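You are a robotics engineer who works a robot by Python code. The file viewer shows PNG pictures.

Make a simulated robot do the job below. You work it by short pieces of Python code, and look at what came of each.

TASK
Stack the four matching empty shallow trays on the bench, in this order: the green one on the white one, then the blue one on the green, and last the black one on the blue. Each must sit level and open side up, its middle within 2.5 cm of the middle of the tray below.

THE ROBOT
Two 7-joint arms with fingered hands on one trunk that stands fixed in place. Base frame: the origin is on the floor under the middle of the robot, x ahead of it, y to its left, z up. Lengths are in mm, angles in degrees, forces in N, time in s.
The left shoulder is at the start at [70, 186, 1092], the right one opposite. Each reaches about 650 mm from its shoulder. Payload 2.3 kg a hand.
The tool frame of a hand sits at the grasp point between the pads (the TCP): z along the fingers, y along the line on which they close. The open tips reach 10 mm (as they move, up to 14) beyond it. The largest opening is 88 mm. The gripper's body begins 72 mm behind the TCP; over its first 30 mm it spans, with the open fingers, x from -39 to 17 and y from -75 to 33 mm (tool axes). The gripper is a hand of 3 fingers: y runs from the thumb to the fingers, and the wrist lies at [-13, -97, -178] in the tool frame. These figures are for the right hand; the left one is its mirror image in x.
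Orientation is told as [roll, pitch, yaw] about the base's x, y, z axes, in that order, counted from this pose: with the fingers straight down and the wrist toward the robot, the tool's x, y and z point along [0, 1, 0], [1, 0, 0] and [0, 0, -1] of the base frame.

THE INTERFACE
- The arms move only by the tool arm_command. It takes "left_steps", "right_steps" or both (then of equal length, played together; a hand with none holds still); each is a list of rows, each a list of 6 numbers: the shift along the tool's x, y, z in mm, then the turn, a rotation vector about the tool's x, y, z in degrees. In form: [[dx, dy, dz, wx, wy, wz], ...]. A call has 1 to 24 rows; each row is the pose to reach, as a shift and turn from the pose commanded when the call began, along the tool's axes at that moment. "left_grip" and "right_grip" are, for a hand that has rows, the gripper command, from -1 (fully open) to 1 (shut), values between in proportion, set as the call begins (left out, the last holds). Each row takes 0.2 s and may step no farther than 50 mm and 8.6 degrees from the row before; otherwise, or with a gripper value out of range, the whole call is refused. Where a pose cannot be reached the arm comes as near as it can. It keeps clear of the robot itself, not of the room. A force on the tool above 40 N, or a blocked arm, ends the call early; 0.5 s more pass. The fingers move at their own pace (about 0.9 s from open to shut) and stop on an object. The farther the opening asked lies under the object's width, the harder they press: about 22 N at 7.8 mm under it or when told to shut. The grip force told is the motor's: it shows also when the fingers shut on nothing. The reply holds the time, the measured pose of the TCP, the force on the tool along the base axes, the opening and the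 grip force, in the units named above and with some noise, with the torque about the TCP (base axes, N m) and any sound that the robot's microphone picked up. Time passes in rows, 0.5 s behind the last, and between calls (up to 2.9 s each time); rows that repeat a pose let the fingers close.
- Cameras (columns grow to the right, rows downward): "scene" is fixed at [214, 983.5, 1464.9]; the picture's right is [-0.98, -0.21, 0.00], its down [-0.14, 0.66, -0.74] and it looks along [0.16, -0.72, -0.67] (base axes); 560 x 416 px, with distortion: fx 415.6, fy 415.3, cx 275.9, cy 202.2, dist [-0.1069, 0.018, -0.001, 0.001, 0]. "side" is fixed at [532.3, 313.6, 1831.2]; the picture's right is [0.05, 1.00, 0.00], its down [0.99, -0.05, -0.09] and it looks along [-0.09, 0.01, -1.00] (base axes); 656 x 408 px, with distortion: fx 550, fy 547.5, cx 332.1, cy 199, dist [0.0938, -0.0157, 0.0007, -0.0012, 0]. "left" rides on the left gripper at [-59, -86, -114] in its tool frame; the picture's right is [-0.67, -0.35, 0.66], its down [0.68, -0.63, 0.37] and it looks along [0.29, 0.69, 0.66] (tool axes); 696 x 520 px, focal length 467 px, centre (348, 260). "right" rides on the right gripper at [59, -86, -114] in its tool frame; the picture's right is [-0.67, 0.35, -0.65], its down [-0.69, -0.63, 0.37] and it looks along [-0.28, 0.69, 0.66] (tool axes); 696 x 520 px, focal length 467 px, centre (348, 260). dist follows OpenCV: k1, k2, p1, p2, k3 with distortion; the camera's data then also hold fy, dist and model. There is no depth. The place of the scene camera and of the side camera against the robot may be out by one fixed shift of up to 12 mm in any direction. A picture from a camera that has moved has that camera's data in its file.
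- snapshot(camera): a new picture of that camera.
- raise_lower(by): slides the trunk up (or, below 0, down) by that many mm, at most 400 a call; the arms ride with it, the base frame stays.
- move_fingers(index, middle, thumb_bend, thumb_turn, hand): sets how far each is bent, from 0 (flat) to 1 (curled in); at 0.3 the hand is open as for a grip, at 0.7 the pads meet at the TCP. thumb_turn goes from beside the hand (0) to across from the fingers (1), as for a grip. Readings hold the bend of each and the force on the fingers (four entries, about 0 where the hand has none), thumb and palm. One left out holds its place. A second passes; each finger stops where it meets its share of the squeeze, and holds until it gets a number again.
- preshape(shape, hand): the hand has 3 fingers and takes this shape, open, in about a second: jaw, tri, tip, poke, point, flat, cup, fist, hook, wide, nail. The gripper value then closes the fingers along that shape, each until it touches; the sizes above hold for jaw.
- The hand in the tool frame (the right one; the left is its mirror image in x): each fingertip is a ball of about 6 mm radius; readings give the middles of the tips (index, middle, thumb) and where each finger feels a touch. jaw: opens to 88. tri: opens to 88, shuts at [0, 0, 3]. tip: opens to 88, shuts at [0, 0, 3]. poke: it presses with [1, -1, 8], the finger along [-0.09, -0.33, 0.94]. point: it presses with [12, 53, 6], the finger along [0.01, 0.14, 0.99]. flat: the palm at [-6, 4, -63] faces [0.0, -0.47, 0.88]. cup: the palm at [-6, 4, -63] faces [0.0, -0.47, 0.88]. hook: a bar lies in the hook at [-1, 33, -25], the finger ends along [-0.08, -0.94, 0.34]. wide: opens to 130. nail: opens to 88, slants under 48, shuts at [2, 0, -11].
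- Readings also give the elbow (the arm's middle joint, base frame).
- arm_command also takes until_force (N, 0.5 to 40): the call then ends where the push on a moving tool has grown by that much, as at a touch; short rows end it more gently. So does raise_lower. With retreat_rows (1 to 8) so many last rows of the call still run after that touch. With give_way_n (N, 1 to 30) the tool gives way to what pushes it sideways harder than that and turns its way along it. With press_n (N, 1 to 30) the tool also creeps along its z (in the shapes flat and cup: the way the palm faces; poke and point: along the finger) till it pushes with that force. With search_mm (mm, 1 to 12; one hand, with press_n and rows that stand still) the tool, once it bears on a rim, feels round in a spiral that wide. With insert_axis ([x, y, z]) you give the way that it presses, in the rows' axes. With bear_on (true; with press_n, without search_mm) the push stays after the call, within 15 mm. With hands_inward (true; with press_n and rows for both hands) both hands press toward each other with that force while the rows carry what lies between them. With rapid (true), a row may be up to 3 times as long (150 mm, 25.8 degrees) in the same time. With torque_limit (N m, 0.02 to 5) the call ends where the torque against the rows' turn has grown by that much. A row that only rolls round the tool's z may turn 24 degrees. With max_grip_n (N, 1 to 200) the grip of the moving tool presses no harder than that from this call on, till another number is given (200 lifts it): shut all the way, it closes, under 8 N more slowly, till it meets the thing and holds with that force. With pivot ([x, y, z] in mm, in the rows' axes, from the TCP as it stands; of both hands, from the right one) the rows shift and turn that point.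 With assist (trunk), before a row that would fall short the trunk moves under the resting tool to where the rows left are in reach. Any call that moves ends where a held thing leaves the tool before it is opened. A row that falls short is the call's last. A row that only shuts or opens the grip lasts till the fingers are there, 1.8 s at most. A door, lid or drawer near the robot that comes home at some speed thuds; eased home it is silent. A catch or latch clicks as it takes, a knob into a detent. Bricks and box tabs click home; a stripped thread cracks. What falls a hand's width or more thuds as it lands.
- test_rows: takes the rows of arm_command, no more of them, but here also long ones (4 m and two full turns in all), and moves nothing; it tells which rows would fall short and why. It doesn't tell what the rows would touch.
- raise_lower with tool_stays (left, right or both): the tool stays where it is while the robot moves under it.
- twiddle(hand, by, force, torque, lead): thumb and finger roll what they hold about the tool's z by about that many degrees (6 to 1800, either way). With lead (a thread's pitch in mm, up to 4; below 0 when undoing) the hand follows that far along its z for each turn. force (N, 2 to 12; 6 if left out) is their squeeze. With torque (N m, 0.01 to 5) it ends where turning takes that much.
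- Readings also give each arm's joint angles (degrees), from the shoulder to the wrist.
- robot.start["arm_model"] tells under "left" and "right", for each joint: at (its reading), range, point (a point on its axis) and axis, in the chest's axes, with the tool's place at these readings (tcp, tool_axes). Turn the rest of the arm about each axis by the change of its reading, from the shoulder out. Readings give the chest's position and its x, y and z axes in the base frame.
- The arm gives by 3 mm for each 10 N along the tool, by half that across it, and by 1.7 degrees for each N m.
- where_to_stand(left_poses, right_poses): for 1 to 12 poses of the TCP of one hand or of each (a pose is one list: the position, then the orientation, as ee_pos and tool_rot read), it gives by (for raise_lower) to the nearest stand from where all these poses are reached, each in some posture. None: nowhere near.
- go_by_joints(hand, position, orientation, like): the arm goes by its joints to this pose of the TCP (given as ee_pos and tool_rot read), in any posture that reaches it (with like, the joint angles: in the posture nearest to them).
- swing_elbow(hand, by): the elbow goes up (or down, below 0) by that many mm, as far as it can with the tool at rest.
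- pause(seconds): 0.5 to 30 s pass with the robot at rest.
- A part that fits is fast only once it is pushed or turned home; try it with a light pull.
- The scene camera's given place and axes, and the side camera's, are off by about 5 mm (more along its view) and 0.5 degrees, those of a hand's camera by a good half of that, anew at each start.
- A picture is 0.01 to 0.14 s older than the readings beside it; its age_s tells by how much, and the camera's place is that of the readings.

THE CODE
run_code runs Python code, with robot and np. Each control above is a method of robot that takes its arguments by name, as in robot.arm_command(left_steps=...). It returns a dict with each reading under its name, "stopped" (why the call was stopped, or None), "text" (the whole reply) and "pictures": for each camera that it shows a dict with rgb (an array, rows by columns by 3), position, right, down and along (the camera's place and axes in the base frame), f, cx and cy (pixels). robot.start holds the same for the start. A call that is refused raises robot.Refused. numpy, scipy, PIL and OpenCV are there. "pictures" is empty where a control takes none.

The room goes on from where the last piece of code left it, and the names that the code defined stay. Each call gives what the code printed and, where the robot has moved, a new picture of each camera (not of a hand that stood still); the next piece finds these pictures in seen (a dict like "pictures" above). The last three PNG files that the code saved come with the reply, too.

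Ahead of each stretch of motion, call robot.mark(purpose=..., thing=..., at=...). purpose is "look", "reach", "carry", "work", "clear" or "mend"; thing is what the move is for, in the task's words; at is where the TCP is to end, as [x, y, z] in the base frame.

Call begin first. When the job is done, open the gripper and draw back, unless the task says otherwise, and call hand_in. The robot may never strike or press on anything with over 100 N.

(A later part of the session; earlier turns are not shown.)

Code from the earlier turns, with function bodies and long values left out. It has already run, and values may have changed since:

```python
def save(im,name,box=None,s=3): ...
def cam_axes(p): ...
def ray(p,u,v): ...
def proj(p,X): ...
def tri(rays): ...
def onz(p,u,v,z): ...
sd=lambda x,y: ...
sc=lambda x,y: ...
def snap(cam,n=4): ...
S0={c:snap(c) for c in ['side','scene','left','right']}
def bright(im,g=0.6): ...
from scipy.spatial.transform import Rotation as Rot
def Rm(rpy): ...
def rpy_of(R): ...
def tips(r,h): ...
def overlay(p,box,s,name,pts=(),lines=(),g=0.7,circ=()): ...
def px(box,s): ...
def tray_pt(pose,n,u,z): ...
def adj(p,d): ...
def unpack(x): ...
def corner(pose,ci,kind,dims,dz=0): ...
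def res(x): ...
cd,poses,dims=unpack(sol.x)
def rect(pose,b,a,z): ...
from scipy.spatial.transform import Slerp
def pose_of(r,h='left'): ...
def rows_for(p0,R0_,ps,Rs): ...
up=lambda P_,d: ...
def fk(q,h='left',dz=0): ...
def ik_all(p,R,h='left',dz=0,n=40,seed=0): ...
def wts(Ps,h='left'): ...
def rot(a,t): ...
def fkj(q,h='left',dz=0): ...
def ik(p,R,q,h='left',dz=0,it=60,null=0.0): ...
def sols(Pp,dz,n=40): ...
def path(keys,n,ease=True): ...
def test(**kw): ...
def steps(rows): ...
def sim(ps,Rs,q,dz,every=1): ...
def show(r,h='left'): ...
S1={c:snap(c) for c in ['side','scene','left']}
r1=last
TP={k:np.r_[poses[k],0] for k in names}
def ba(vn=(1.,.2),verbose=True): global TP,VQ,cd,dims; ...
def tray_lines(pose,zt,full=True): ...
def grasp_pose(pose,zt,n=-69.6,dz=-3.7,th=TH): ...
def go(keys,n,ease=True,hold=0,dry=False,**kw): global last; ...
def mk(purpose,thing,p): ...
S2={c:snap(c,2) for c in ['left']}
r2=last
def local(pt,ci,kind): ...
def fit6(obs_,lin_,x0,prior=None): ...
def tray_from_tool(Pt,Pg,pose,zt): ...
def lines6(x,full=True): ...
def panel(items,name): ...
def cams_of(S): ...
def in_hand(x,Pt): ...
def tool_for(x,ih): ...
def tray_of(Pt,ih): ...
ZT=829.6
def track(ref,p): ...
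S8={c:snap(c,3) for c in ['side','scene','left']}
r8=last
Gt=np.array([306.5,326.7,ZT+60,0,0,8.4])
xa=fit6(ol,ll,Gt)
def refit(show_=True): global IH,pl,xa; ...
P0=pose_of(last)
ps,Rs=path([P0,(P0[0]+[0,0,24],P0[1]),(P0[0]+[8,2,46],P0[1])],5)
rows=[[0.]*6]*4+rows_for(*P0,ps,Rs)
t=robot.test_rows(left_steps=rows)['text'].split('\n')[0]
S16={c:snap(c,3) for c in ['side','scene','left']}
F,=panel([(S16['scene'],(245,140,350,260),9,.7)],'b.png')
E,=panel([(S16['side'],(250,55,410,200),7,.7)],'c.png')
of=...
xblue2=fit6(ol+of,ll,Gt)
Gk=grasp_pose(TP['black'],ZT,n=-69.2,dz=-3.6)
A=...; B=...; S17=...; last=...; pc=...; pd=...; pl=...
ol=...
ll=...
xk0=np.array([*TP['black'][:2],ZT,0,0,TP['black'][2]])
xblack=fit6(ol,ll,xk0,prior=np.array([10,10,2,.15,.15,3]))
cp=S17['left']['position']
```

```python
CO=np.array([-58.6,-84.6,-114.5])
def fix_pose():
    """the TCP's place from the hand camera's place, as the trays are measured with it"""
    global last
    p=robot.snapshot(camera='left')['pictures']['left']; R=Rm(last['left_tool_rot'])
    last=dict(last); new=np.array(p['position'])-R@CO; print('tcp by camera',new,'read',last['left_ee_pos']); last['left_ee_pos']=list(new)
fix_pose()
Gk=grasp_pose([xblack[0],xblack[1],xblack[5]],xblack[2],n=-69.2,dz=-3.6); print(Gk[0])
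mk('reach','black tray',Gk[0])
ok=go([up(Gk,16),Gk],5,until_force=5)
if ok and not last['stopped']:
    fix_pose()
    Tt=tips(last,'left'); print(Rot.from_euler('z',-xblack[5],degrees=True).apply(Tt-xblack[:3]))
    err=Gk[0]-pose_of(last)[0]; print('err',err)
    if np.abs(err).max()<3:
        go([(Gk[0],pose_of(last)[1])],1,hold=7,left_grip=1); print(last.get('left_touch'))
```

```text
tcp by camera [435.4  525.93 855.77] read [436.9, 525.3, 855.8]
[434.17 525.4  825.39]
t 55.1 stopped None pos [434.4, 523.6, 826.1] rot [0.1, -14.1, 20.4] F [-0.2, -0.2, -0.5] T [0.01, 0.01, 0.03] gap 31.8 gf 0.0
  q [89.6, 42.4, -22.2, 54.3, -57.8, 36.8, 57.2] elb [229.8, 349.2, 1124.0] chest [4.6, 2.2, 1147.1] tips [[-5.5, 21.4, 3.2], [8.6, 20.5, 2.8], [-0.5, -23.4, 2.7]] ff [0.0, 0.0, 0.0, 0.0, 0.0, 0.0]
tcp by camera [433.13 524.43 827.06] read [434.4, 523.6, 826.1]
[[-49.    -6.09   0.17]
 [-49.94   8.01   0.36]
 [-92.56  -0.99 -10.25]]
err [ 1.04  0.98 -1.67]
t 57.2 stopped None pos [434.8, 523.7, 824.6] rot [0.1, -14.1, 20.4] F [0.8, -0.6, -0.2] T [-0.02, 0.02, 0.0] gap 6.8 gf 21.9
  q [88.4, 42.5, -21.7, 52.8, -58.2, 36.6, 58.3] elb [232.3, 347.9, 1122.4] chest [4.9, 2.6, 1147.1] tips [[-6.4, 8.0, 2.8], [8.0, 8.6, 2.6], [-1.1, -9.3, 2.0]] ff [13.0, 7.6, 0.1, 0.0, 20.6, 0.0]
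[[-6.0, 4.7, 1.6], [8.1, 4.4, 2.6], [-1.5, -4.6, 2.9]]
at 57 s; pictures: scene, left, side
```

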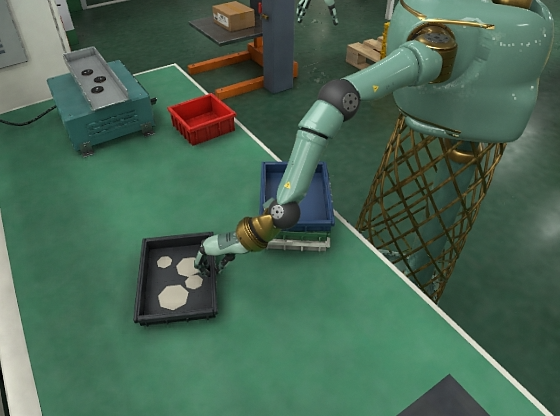

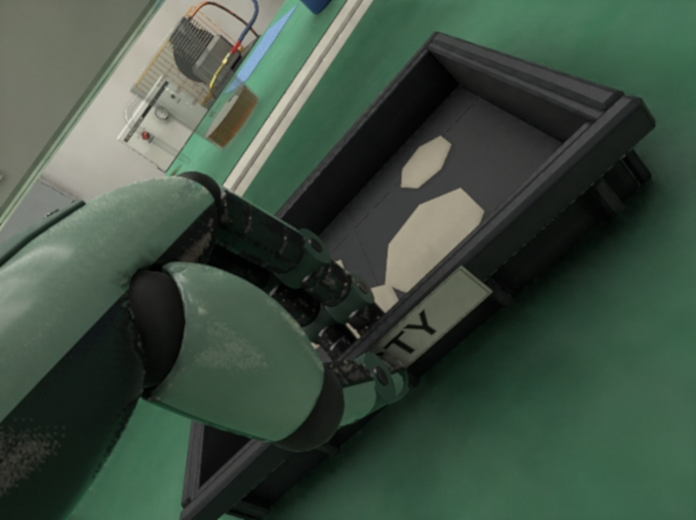

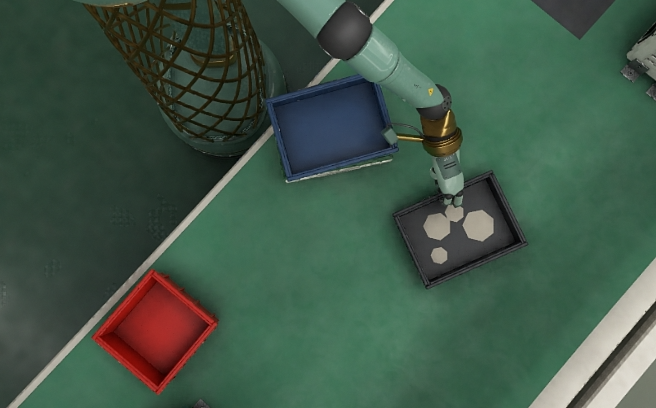

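```python
IH=in_hand(xblack,pose_of(last))
Kt=np.array([306.4,328.0,919.0,0,0,10.5])
mk('carry','black tray',tool_for(Kt,IH)[0])
last=robot.raise_lower(by=130); show(last); print(last.get('left_touch'),last['trunk travel left (down, up)'])
S18={c:snap(c,3) for c in ['side','scene','left']}; pl,pd,pc=cams_of(S18)
A,B=panel([(S18['left'],(400,10,696,260),4,.45),(S18['left'],(160,410,290,520),4,.45)],'a.png')
```

```text
t 59.3 stopped None pos [434.3, 525.7, 955.0] rot [0.1, -14.0, 20.4] F [-0.2, -0.7, -0.6] T [-0.02, 0.07, -0.01] gap 4.7 gf 22.2
  q [89.1, 42.3, -22.4, 53.5, -58.2, 36.8, 58.3] elb [233.2, 347.5, 1251.2] chest [5.6, 2.8, 1276.0] tips [[-7.0, 8.3, 2.9], [10.0, 8.2, 3.1], [-1.1, -9.3, 2.0]] ff [14.0, 8.3, 0.1, 0.0, 22.2, 0.0]
[[-7.3, 4.9, 1.2], [10.0, 5.8, 2.6], [-0.8, -4.7, 3.4]] [-835.0, 5.0]
at 59 s; pictures: scene, right, left, side, a.png
```

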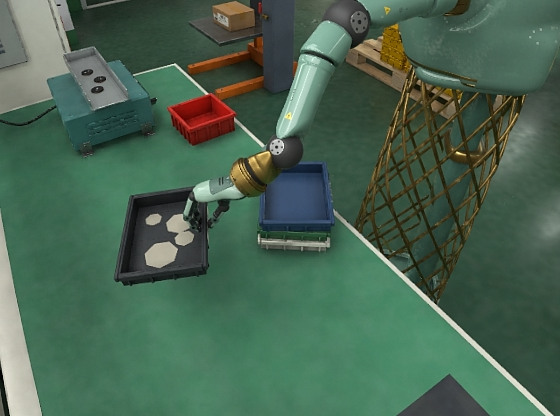

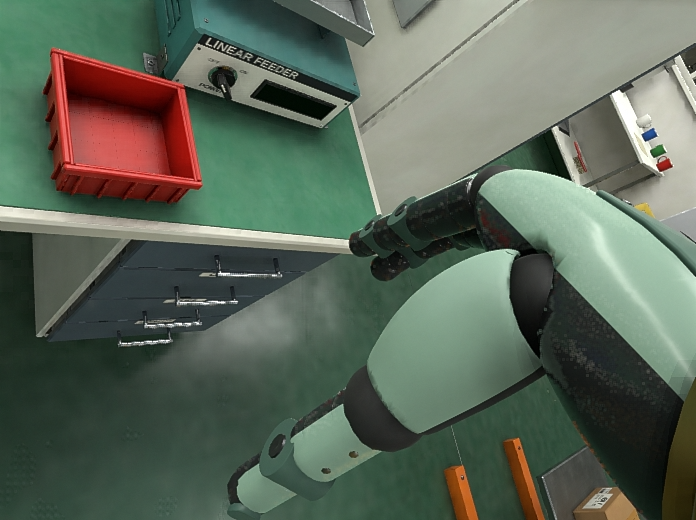

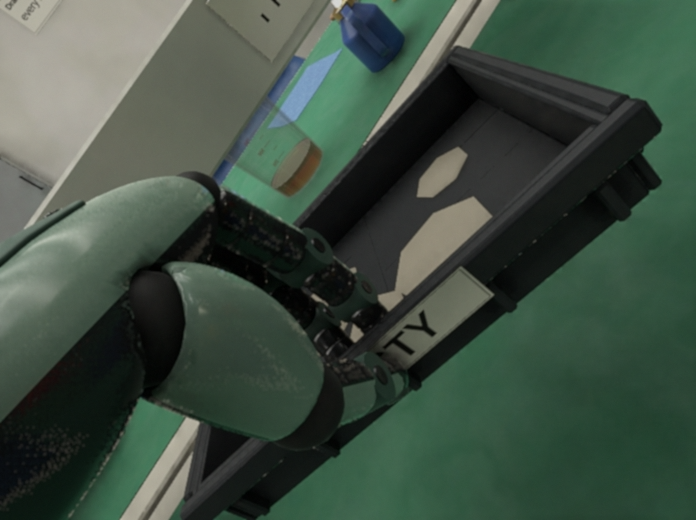

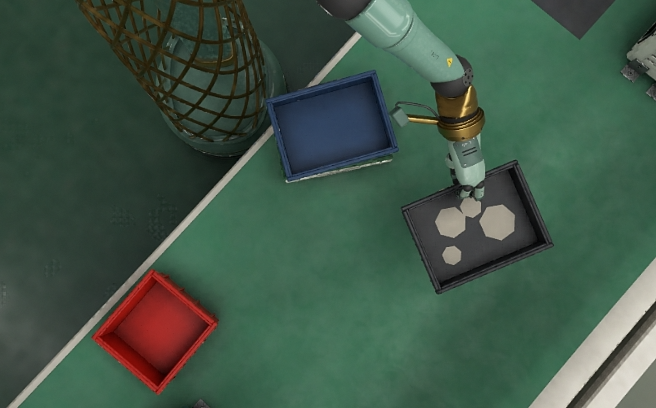

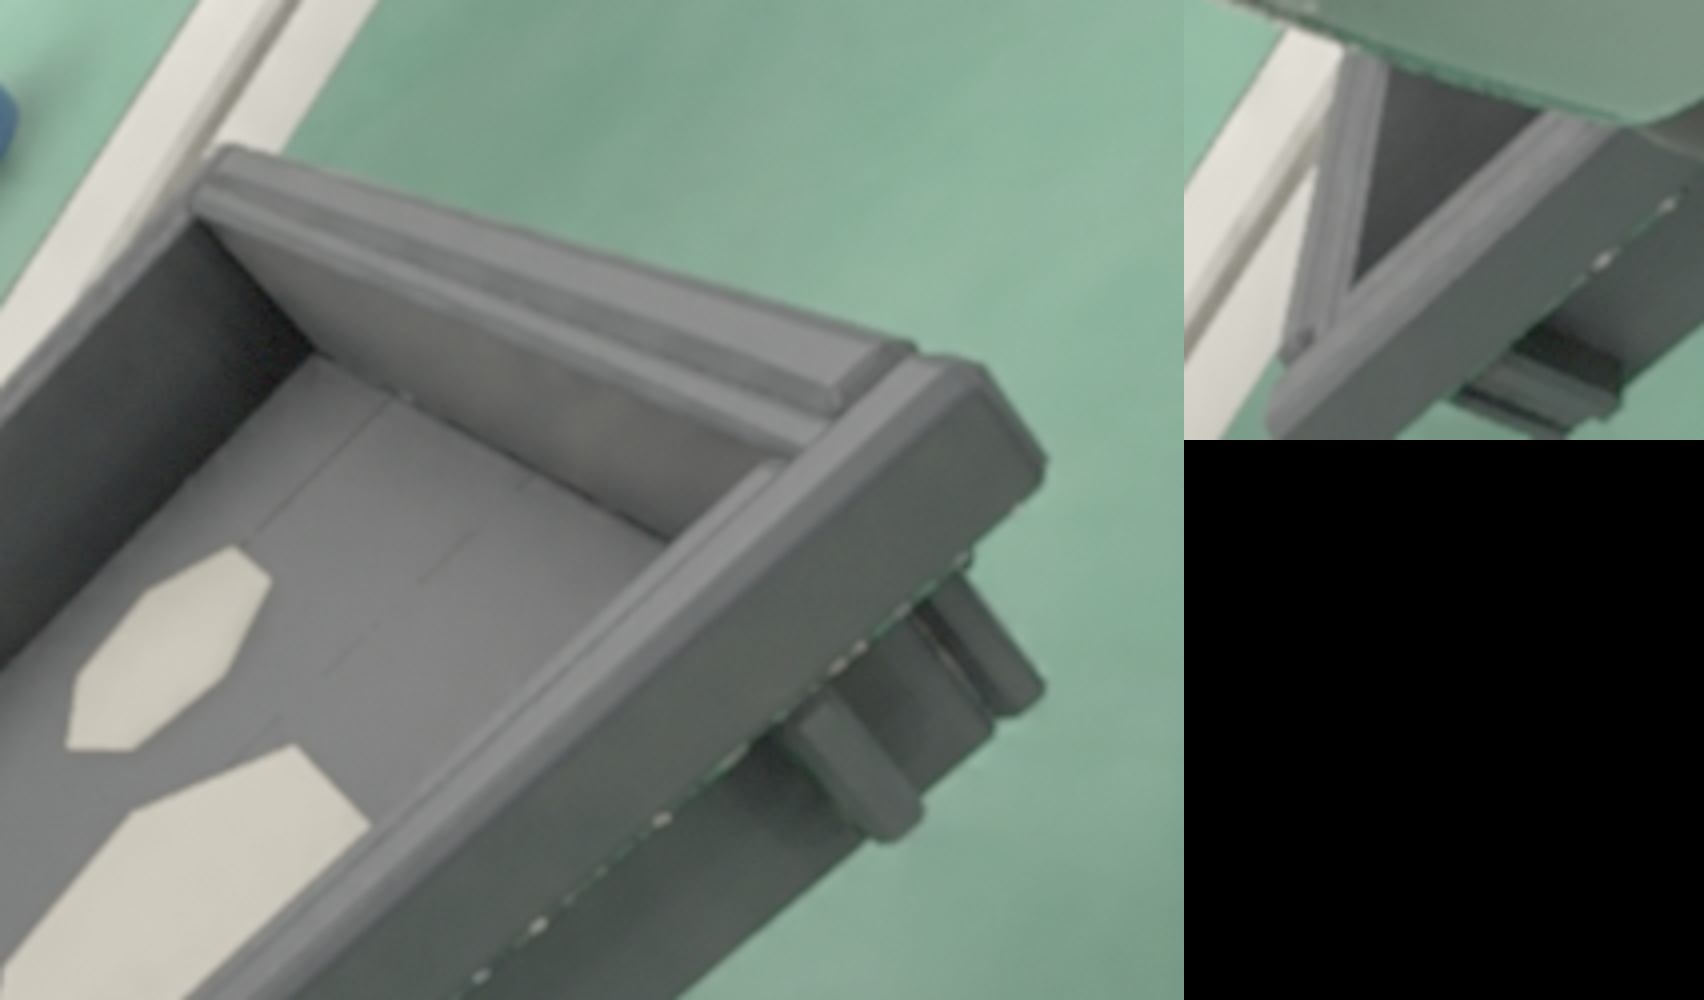

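```python
fix_pose()
ol=[(pl,3,'inner',A(197,216),.8),(pl,3,'floor',A(317,350),.8),(pl,0,'inner',A(770,457),1.),(pl,1,'inner',B(1350,292),1)]
ll=[(pl,3,'floor',A(670,543),.8),(pl,2,'inner',A(2,418),1),(pl,0,'inner',A(185,997),1),(pl,1,'inner',B(1390,70),1),(pl,2,'floor',A(2,668),1)]
xh=fit6(ol,ll,tray_of(pose_of(last),IH)); assert abs(xh[4])<10
IH=in_hand(xh-[.7,0,-.3,0,0,0],pose_of(last)); ref=(S18['left'],[o[1:] for o in ol],[o[1:] for o in ll],IH)
Pp=tool_for(Kt,IH); print(Pp[0],rpy_of(Pp[1]))
via=(np.array([335,415,957.]),Slerp([0,1],Rot.from_matrix([pose_of(last)[1],Pp[1]]))(.65).as_matrix())
mk('carry','black tray',Pp[0])
if go([via,up(Pp,20)],13):
    fix_pose(); refit()
    S19={c:snap(c,2) for c in ['side','scene']}
    overlay(pl,(150,0,696,520),2.2,'a.png',lines=lines6(xa)[:3]+lines6(xblue2,False),g=.5)
    overlay(adj(S19['scene'],cd['scene']),(245,130,360,260),7,'b.png',lines=lines6(xa,False))
    overlay(adj(S19['side'],cd['side']),(250,45,420,200),6,'c.png',lines=lines6(xa,False))
```

```text
tcp by camera [435.28 525.67 954.57] read [434.3, 525.7, 955.0]
fit [500.78 547.78 952.58   0.26   4.69  19.6 ] sd [0.38 0.19 0.27 0.21 0.19 0.21] res [-1.2 -1.3  0.1  0.7  0.3  0.3  0.2 -0.1  0.2 -0.1 -0.3  0.2 -1.3]
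[239.02 316.42 915.08] [ -0.24 -18.68  11.4 ]
t 62.6 stopped None pos [237.4, 314.2, 936.2] rot [0.1, -18.4, 11.5] F [-0.5, -0.5, -1.3] T [0.02, 0.06, 0.02] gap 5.7 gf 22.1
  q [80.5, 46.3, -11.6, 129.0, -38.4, 102.9, -12.3] elb [219.2, 353.2, 1229.8] chest [3.9, 0.9, 1277.6] tips [[-4.1, 6.8, 3.0], [9.3, 8.5, 3.5], [2.6, -9.1, 1.9]] ff [12.0, 8.7, 0.1, 0.0, 20.8, 0.0]
tcp by camera [238.43 314.02 935.95] read [237.4, 314.2, 936.2]
match 0.8889290988445282
fit [307.18 318.15 938.24   0.59   1.12   2.83] sd [0.46 0.19 0.33 0.22 0.26 0.2 ] res [-1.4 -0.7  0.9  0.9  0.1  0.   0.  -0.1  0.1  0.4 -0.3  0.1  0.3  0. ]
at 63 s; pictures: scene, left, side, a.png, b.png, c.png
```

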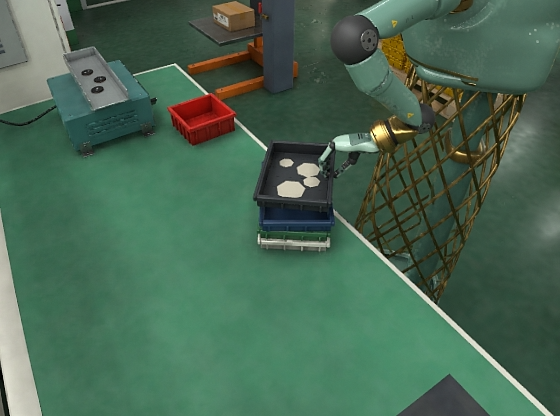

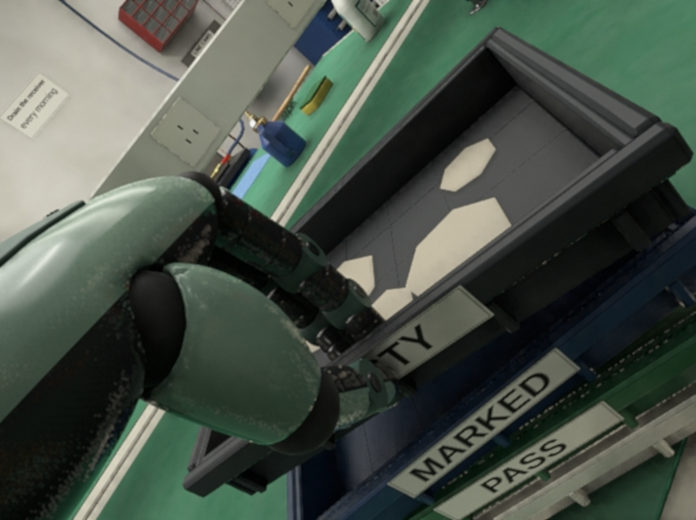

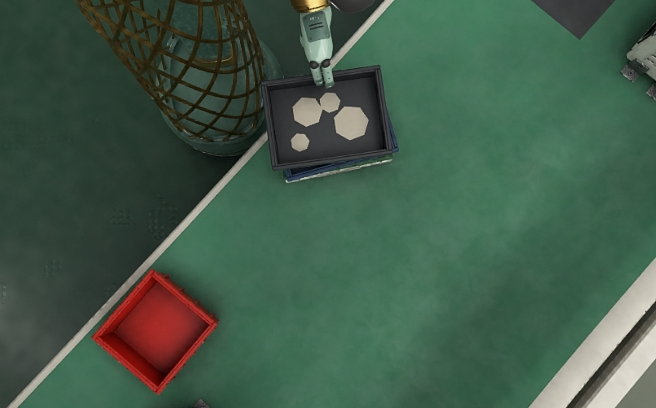

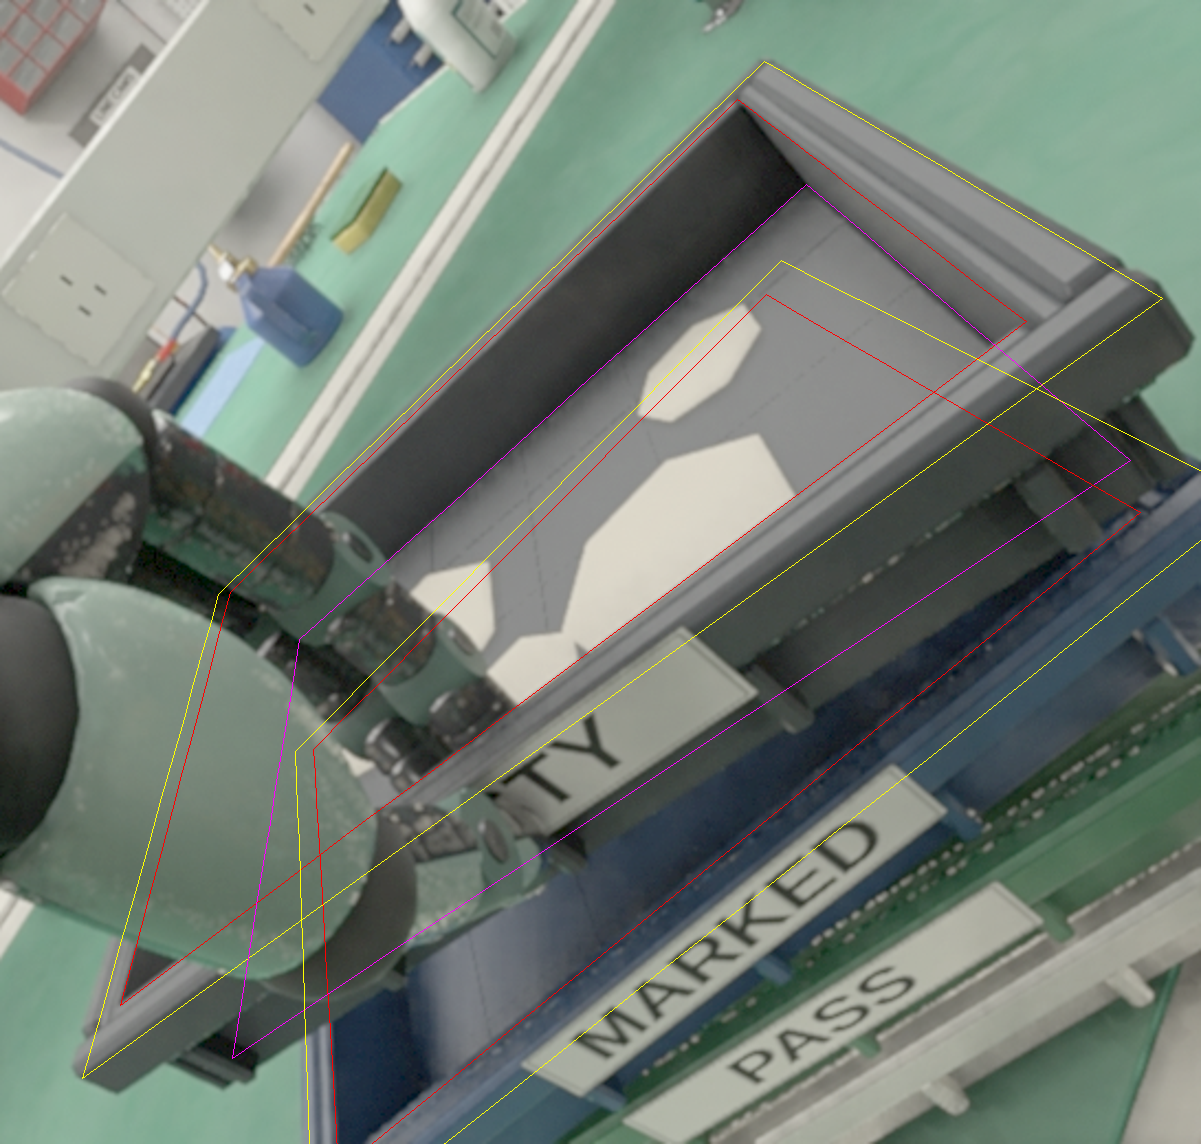

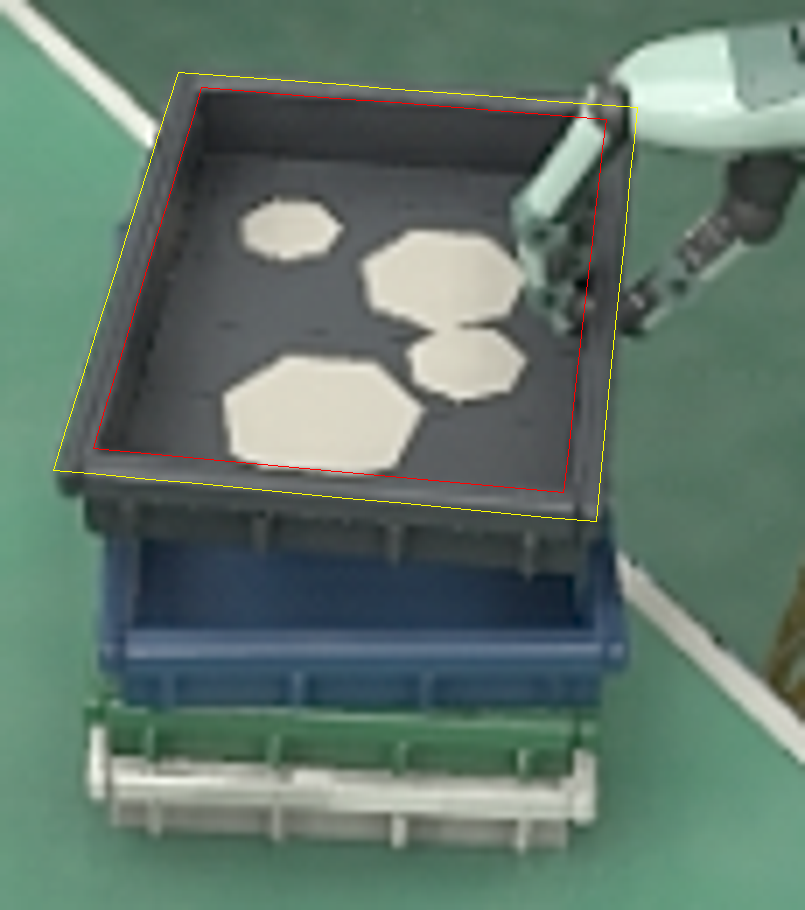

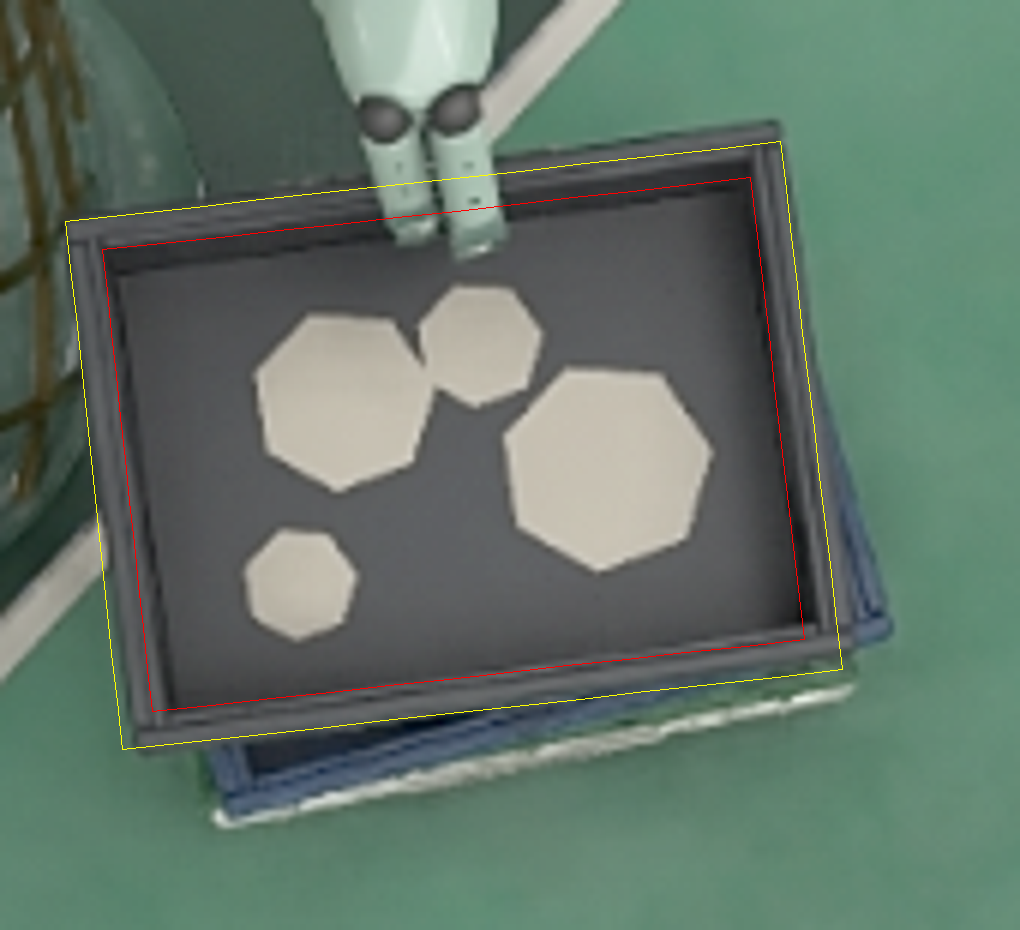

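```python
for i in range(3):
    r=robot.snapshot(camera='left'); print(r.get('time'),r['pictures']['left'].get('age_s')); refit()
r=robot.snapshot(camera='side'); print(r['pictures']['side'].get('age_s'))
overlay(adj(r['pictures']['side'],cd['side']),(250,45,420,200),6,'c.png',lines=lines6(xa,False))
```

```text
None 0.033
match 0.8888529688119888
fit [307.18 318.15 938.24   0.59   1.12   2.83] sd [0.46 0.19 0.33 0.22 0.26 0.2 ] res [-1.4 -0.7  0.9  0.9  0.1  0.   0.  -0.1  0.1  0.4 -0.3  0.1  0.3  0. ]
None 0.033
match 0.8887274712324142
fit [307.25 318.14 938.24   0.61   1.11   2.83] sd [0.46 0.19 0.33 0.22 0.26 0.2 ] res [-1.3 -0.7  0.9  0.9  0.1  0.   0.  -0.1  0.1  0.4 -0.3  0.1  0.3  0. ]
None 0.033
match 0.8874237984418869
fit [307.25 318.14 938.24   0.61   1.11   2.83] sd [0.46 0.19 0.33 0.22 0.26 0.2 ] res [-1.3 -0.7  0.9  0.9  0.1  0.   0.  -0.1  0.1  0.4 -0.3  0.1  0.3  0. ]
0.102
at 63 s; pictures: c.png
```

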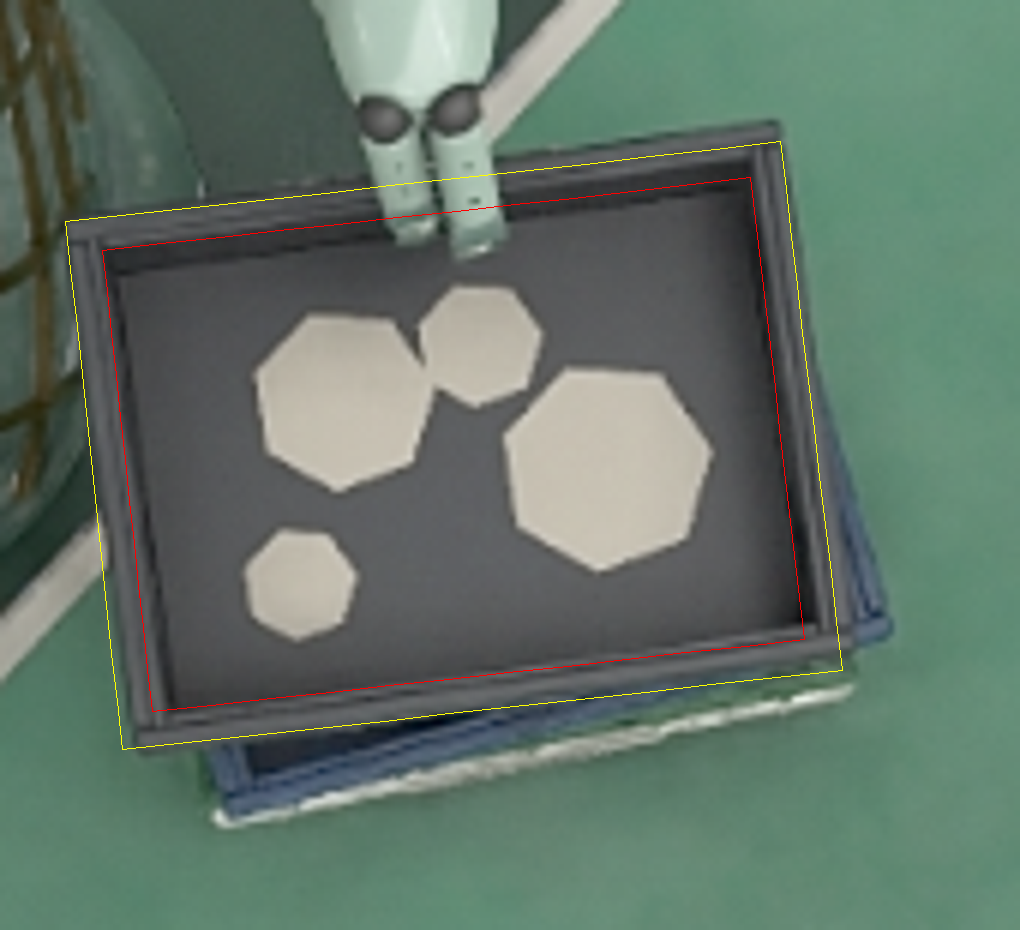

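```python
import io,contextlib
def quiet(f,*a):
    with contextlib.redirect_stdout(io.StringIO()): return f(*a)
hist=[]
for i in range(5):
    last=robot.pause(seconds=0.5); quiet(fix_pose); quiet(refit); hist.append(xa[5])
    print(last['time'],xa,last['left_finger forces'],last['left_fingertips'])
    if len(hist)>=3 and np.ptp(hist[-3:])<1.5: break
```

```text
63.2 [305.38 313.55 937.84   0.99   2.     1.54] [13.5, 8.7, 0.1, 0.0, 22.2, 0.1] [[-3.7, 7.0, 1.6], [10.1, 9.9, 4.7], [3.4, -9.7, 1.0]]
63.7 [304.71 324.72 939.99  -0.18  -0.74   7.87] [13.7, 7.7, 0.1, 0.0, 21.3, 0.1] [[-2.8, 7.4, 3.2], [9.4, 8.3, 2.8], [2.1, -9.0, 1.8]]
64.2 [304.34 326.32 940.35  -0.4   -0.96   9.36] [13.7, 7.6, 0.0, 0.0, 21.3, 0.2] [[-2.8, 7.4, 3.2], [10.0, 7.9, 2.8], [2.1, -9.0, 1.8]]
64.7 [304.26 326.33 940.34  -0.38  -0.95   9.37] [13.8, 7.5, 0.0, 0.1, 21.2, 0.0] [[-2.8, 7.4, 3.2], [10.0, 7.9, 2.8], [2.1, -9.0, 1.8]]
65.2 [304.37 326.24 940.31  -0.38  -0.94   9.39] [13.7, 7.6, 0.1, 0.0, 21.3, 0.1] [[-2.8, 7.4, 3.2], [10.0, 7.9, 2.8], [2.1, -9.0, 1.8]]
at 65 s; pictures: scene, side
```

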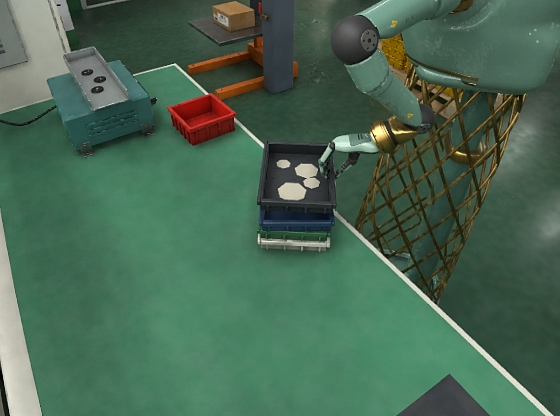

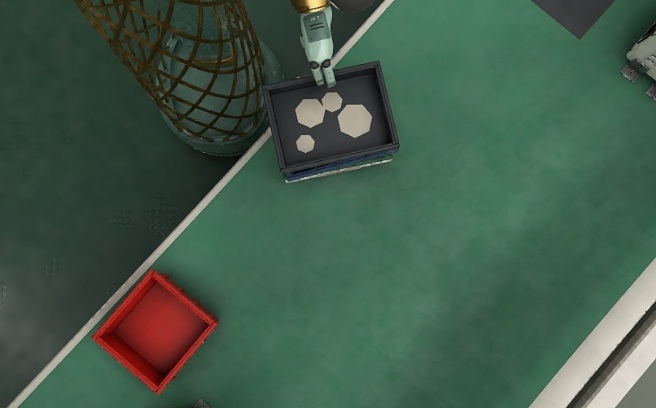

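```python
Kt=np.array([306.3,328.2,918.8,0,0,10.3])
Pp=tool_for(Kt,IH); print(Pp[0],rpy_of(Pp[1]))
mk('carry','black tray',Pp[0])
P0=pose_of(last); ps,Rs=path([P0,up(Pp,5)],6); ps+=[Pp[0]+[0,0,z] for z in (2.5,0,-2,-4)]; Rs+=[Pp[1]]*4
rows=rows_for(*P0,ps,Rs); t=robot.test_rows(left_steps=rows)['text'].split('\n')[0]; print(t)
if t.startswith('every'):
    last=robot.arm_command(left_steps=rows,until_force=3); show(last); fix_pose(); refit()
    S20={c:snap(c,2) for c in ['side','scene']}
    overlay(pl,(150,0,696,520),2.2,'a.png',lines=lines6(xa)[:3],g=.5)
    overlay(adj(S20['scene'],cd['scene']),(245,130,360,260),7,'b.png',lines=lines6(Kt,False))
    overlay(adj(S20['side'],cd['side']),(250,45,420,200),6,'c.png',lines=lines6(Kt,False))
```

```text
[239.76 314.79 914.66] [  0.33 -17.57  12.28]
every row is in reach
t 67.8 stopped stopped in row 10 (left hand): the force on the tool changed by as much as was asked; the commanded pose now lies on the row's line, as far along as the tool got pos [240.3, 316.9, 914.0] rot [0.2, -17.8, 12.2] F [0.7, 0.4, -2.2] T [0.0, 0.1, 0.04] gap 5.8 gf 21.9
  q [75.7, 45.7, -6.0, 123.3, -35.1, 99.8, -11.2] elb [217.4, 349.4, 1215.5] chest [4.3, 1.1, 1277.5] tips [[-3.2, 8.8, 2.8], [10.0, 7.9, 2.8], [0.3, -9.2, 2.2]] ff [13.9, 7.5, 0.1, 0.1, 21.4, 0.0]
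tcp by camera [241.01 315.37 914.24] read [240.3, 316.9, 914.0]
match 0.9783487170934677
fit [307.55 331.36 919.06   0.49  -0.71  12.41] sd [0.4  0.19 0.3  0.22 0.23 0.19] res [-0.6 -0.5  0.6  0.6  0.  -0.   0.  -0.1 -0.   0.2  0.4  0.  -0.5 -0.2]
at 68 s; pictures: scene, left, side, a.png, b.png, c.png
```

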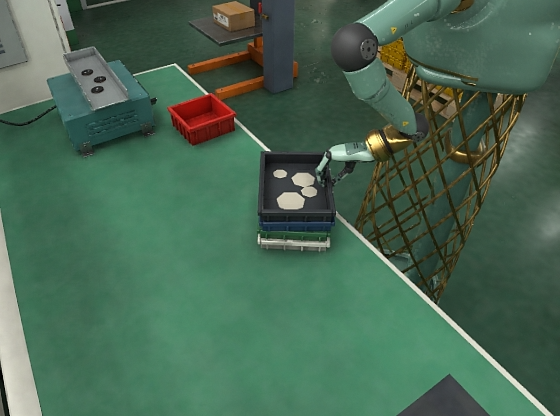

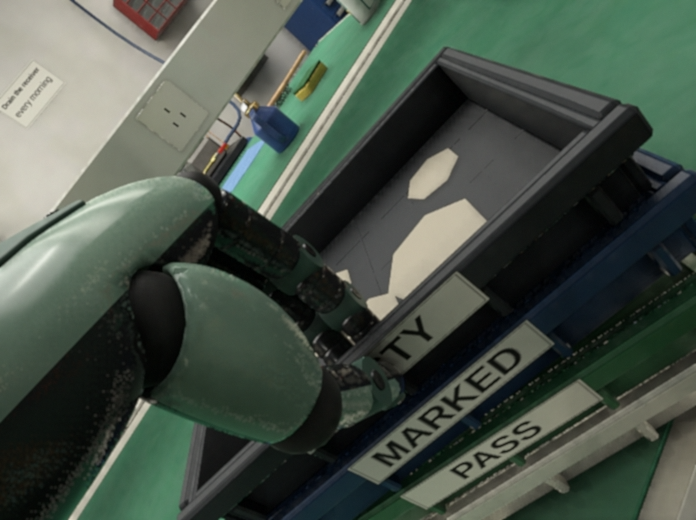

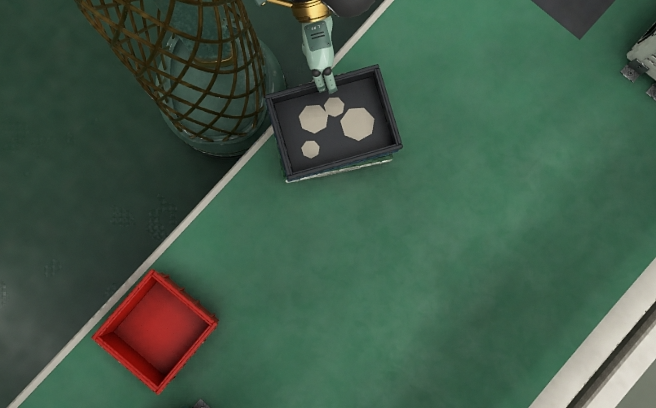

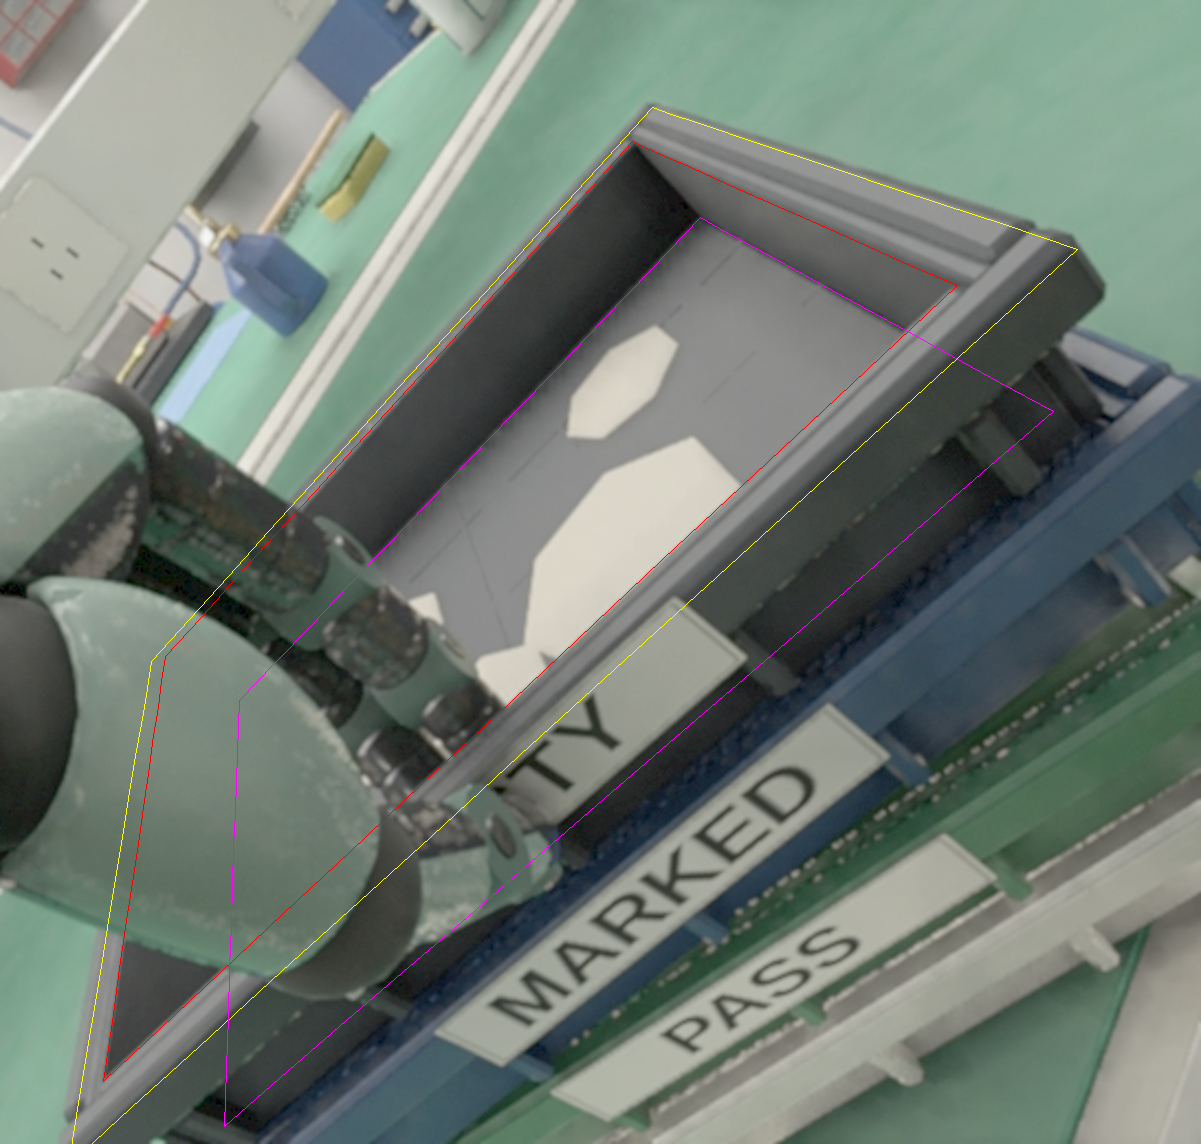

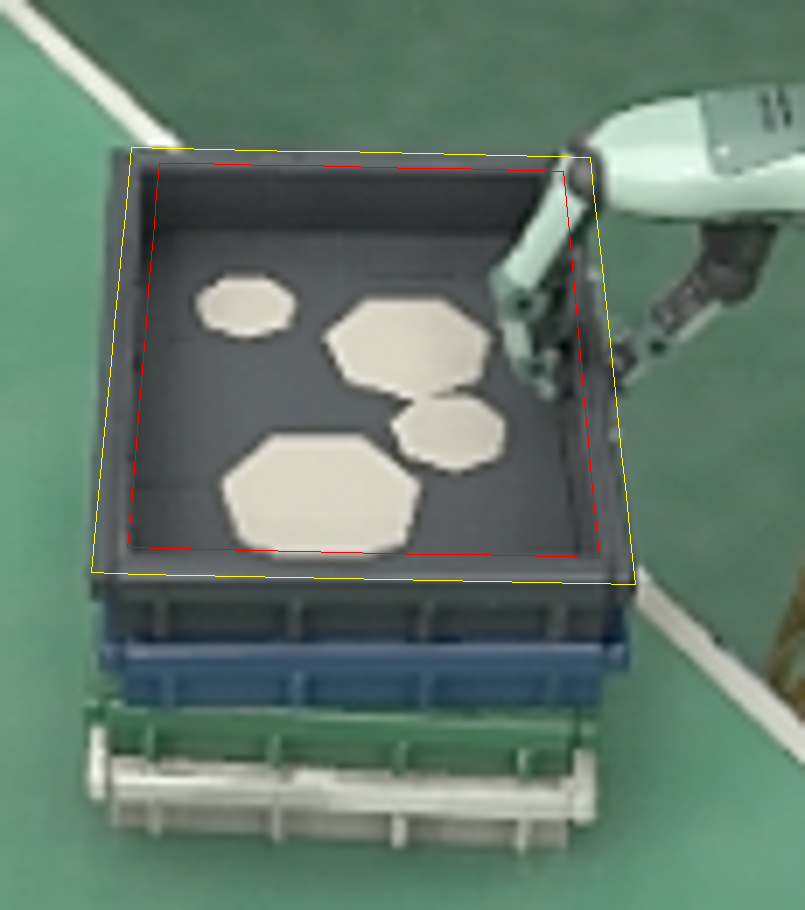

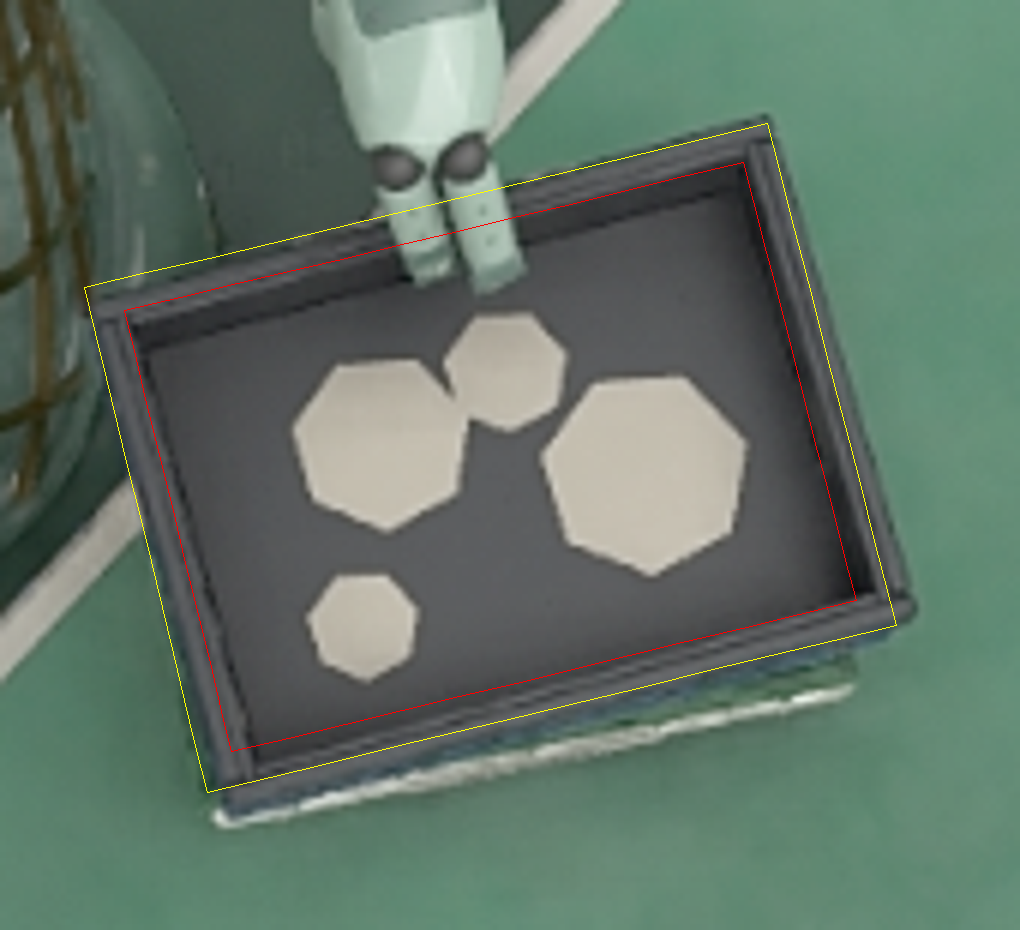

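```python
P0=pose_of(last); mk('carry','black tray',P0[0]+[-1.2,-2.3,0])
go([(P0[0]+[-1.2,-2.3,-0.3],P0[1])],3); fix_pose(); refit()
S21={c:snap(c,2) for c in ['side','scene']}
save(bright(pl['rgb'],.45),'a.png',(400,60,696,400),3.5)
overlay(adj(S21['side'],cd['side']),(250,45,420,200),6,'c.png',lines=lines6(xblue2+[0,0,30,0,0,0],False))
```

```text
t 69.3 stopped None pos [241.7, 313.8, 914.3] rot [0.2, -17.8, 12.2] F [-0.4, 0.3, 0.4] T [0.01, 0.09, 0.01] gap 5.8 gf 22.4
  q [75.5, 45.6, -5.6, 123.6, -34.9, 100.0, -11.5] elb [219.1, 350.2, 1216.8] chest [3.5, 0.5, 1277.6] tips [[-3.2, 8.8, 2.8], [10.0, 7.9, 2.8], [0.3, -9.2, 2.2]] ff [13.8, 7.6, 0.1, 0.0, 21.6, 0.0]
tcp by camera [241.41 313.37 914.64] read [241.7, 313.8, 914.3]
match 0.9832038879394531
fit [307.98 329.35 919.86   0.15  -0.61  12.41] sd [0.39 0.19 0.29 0.21 0.21 0.18] res [-0.3 -0.5  0.3  0.6  0.  -0.   0.1 -0.  -0.   0.2  0.5 -0.1 -0.5 -0.2]
at 69 s; pictures: scene, side, a.png, c.png
```

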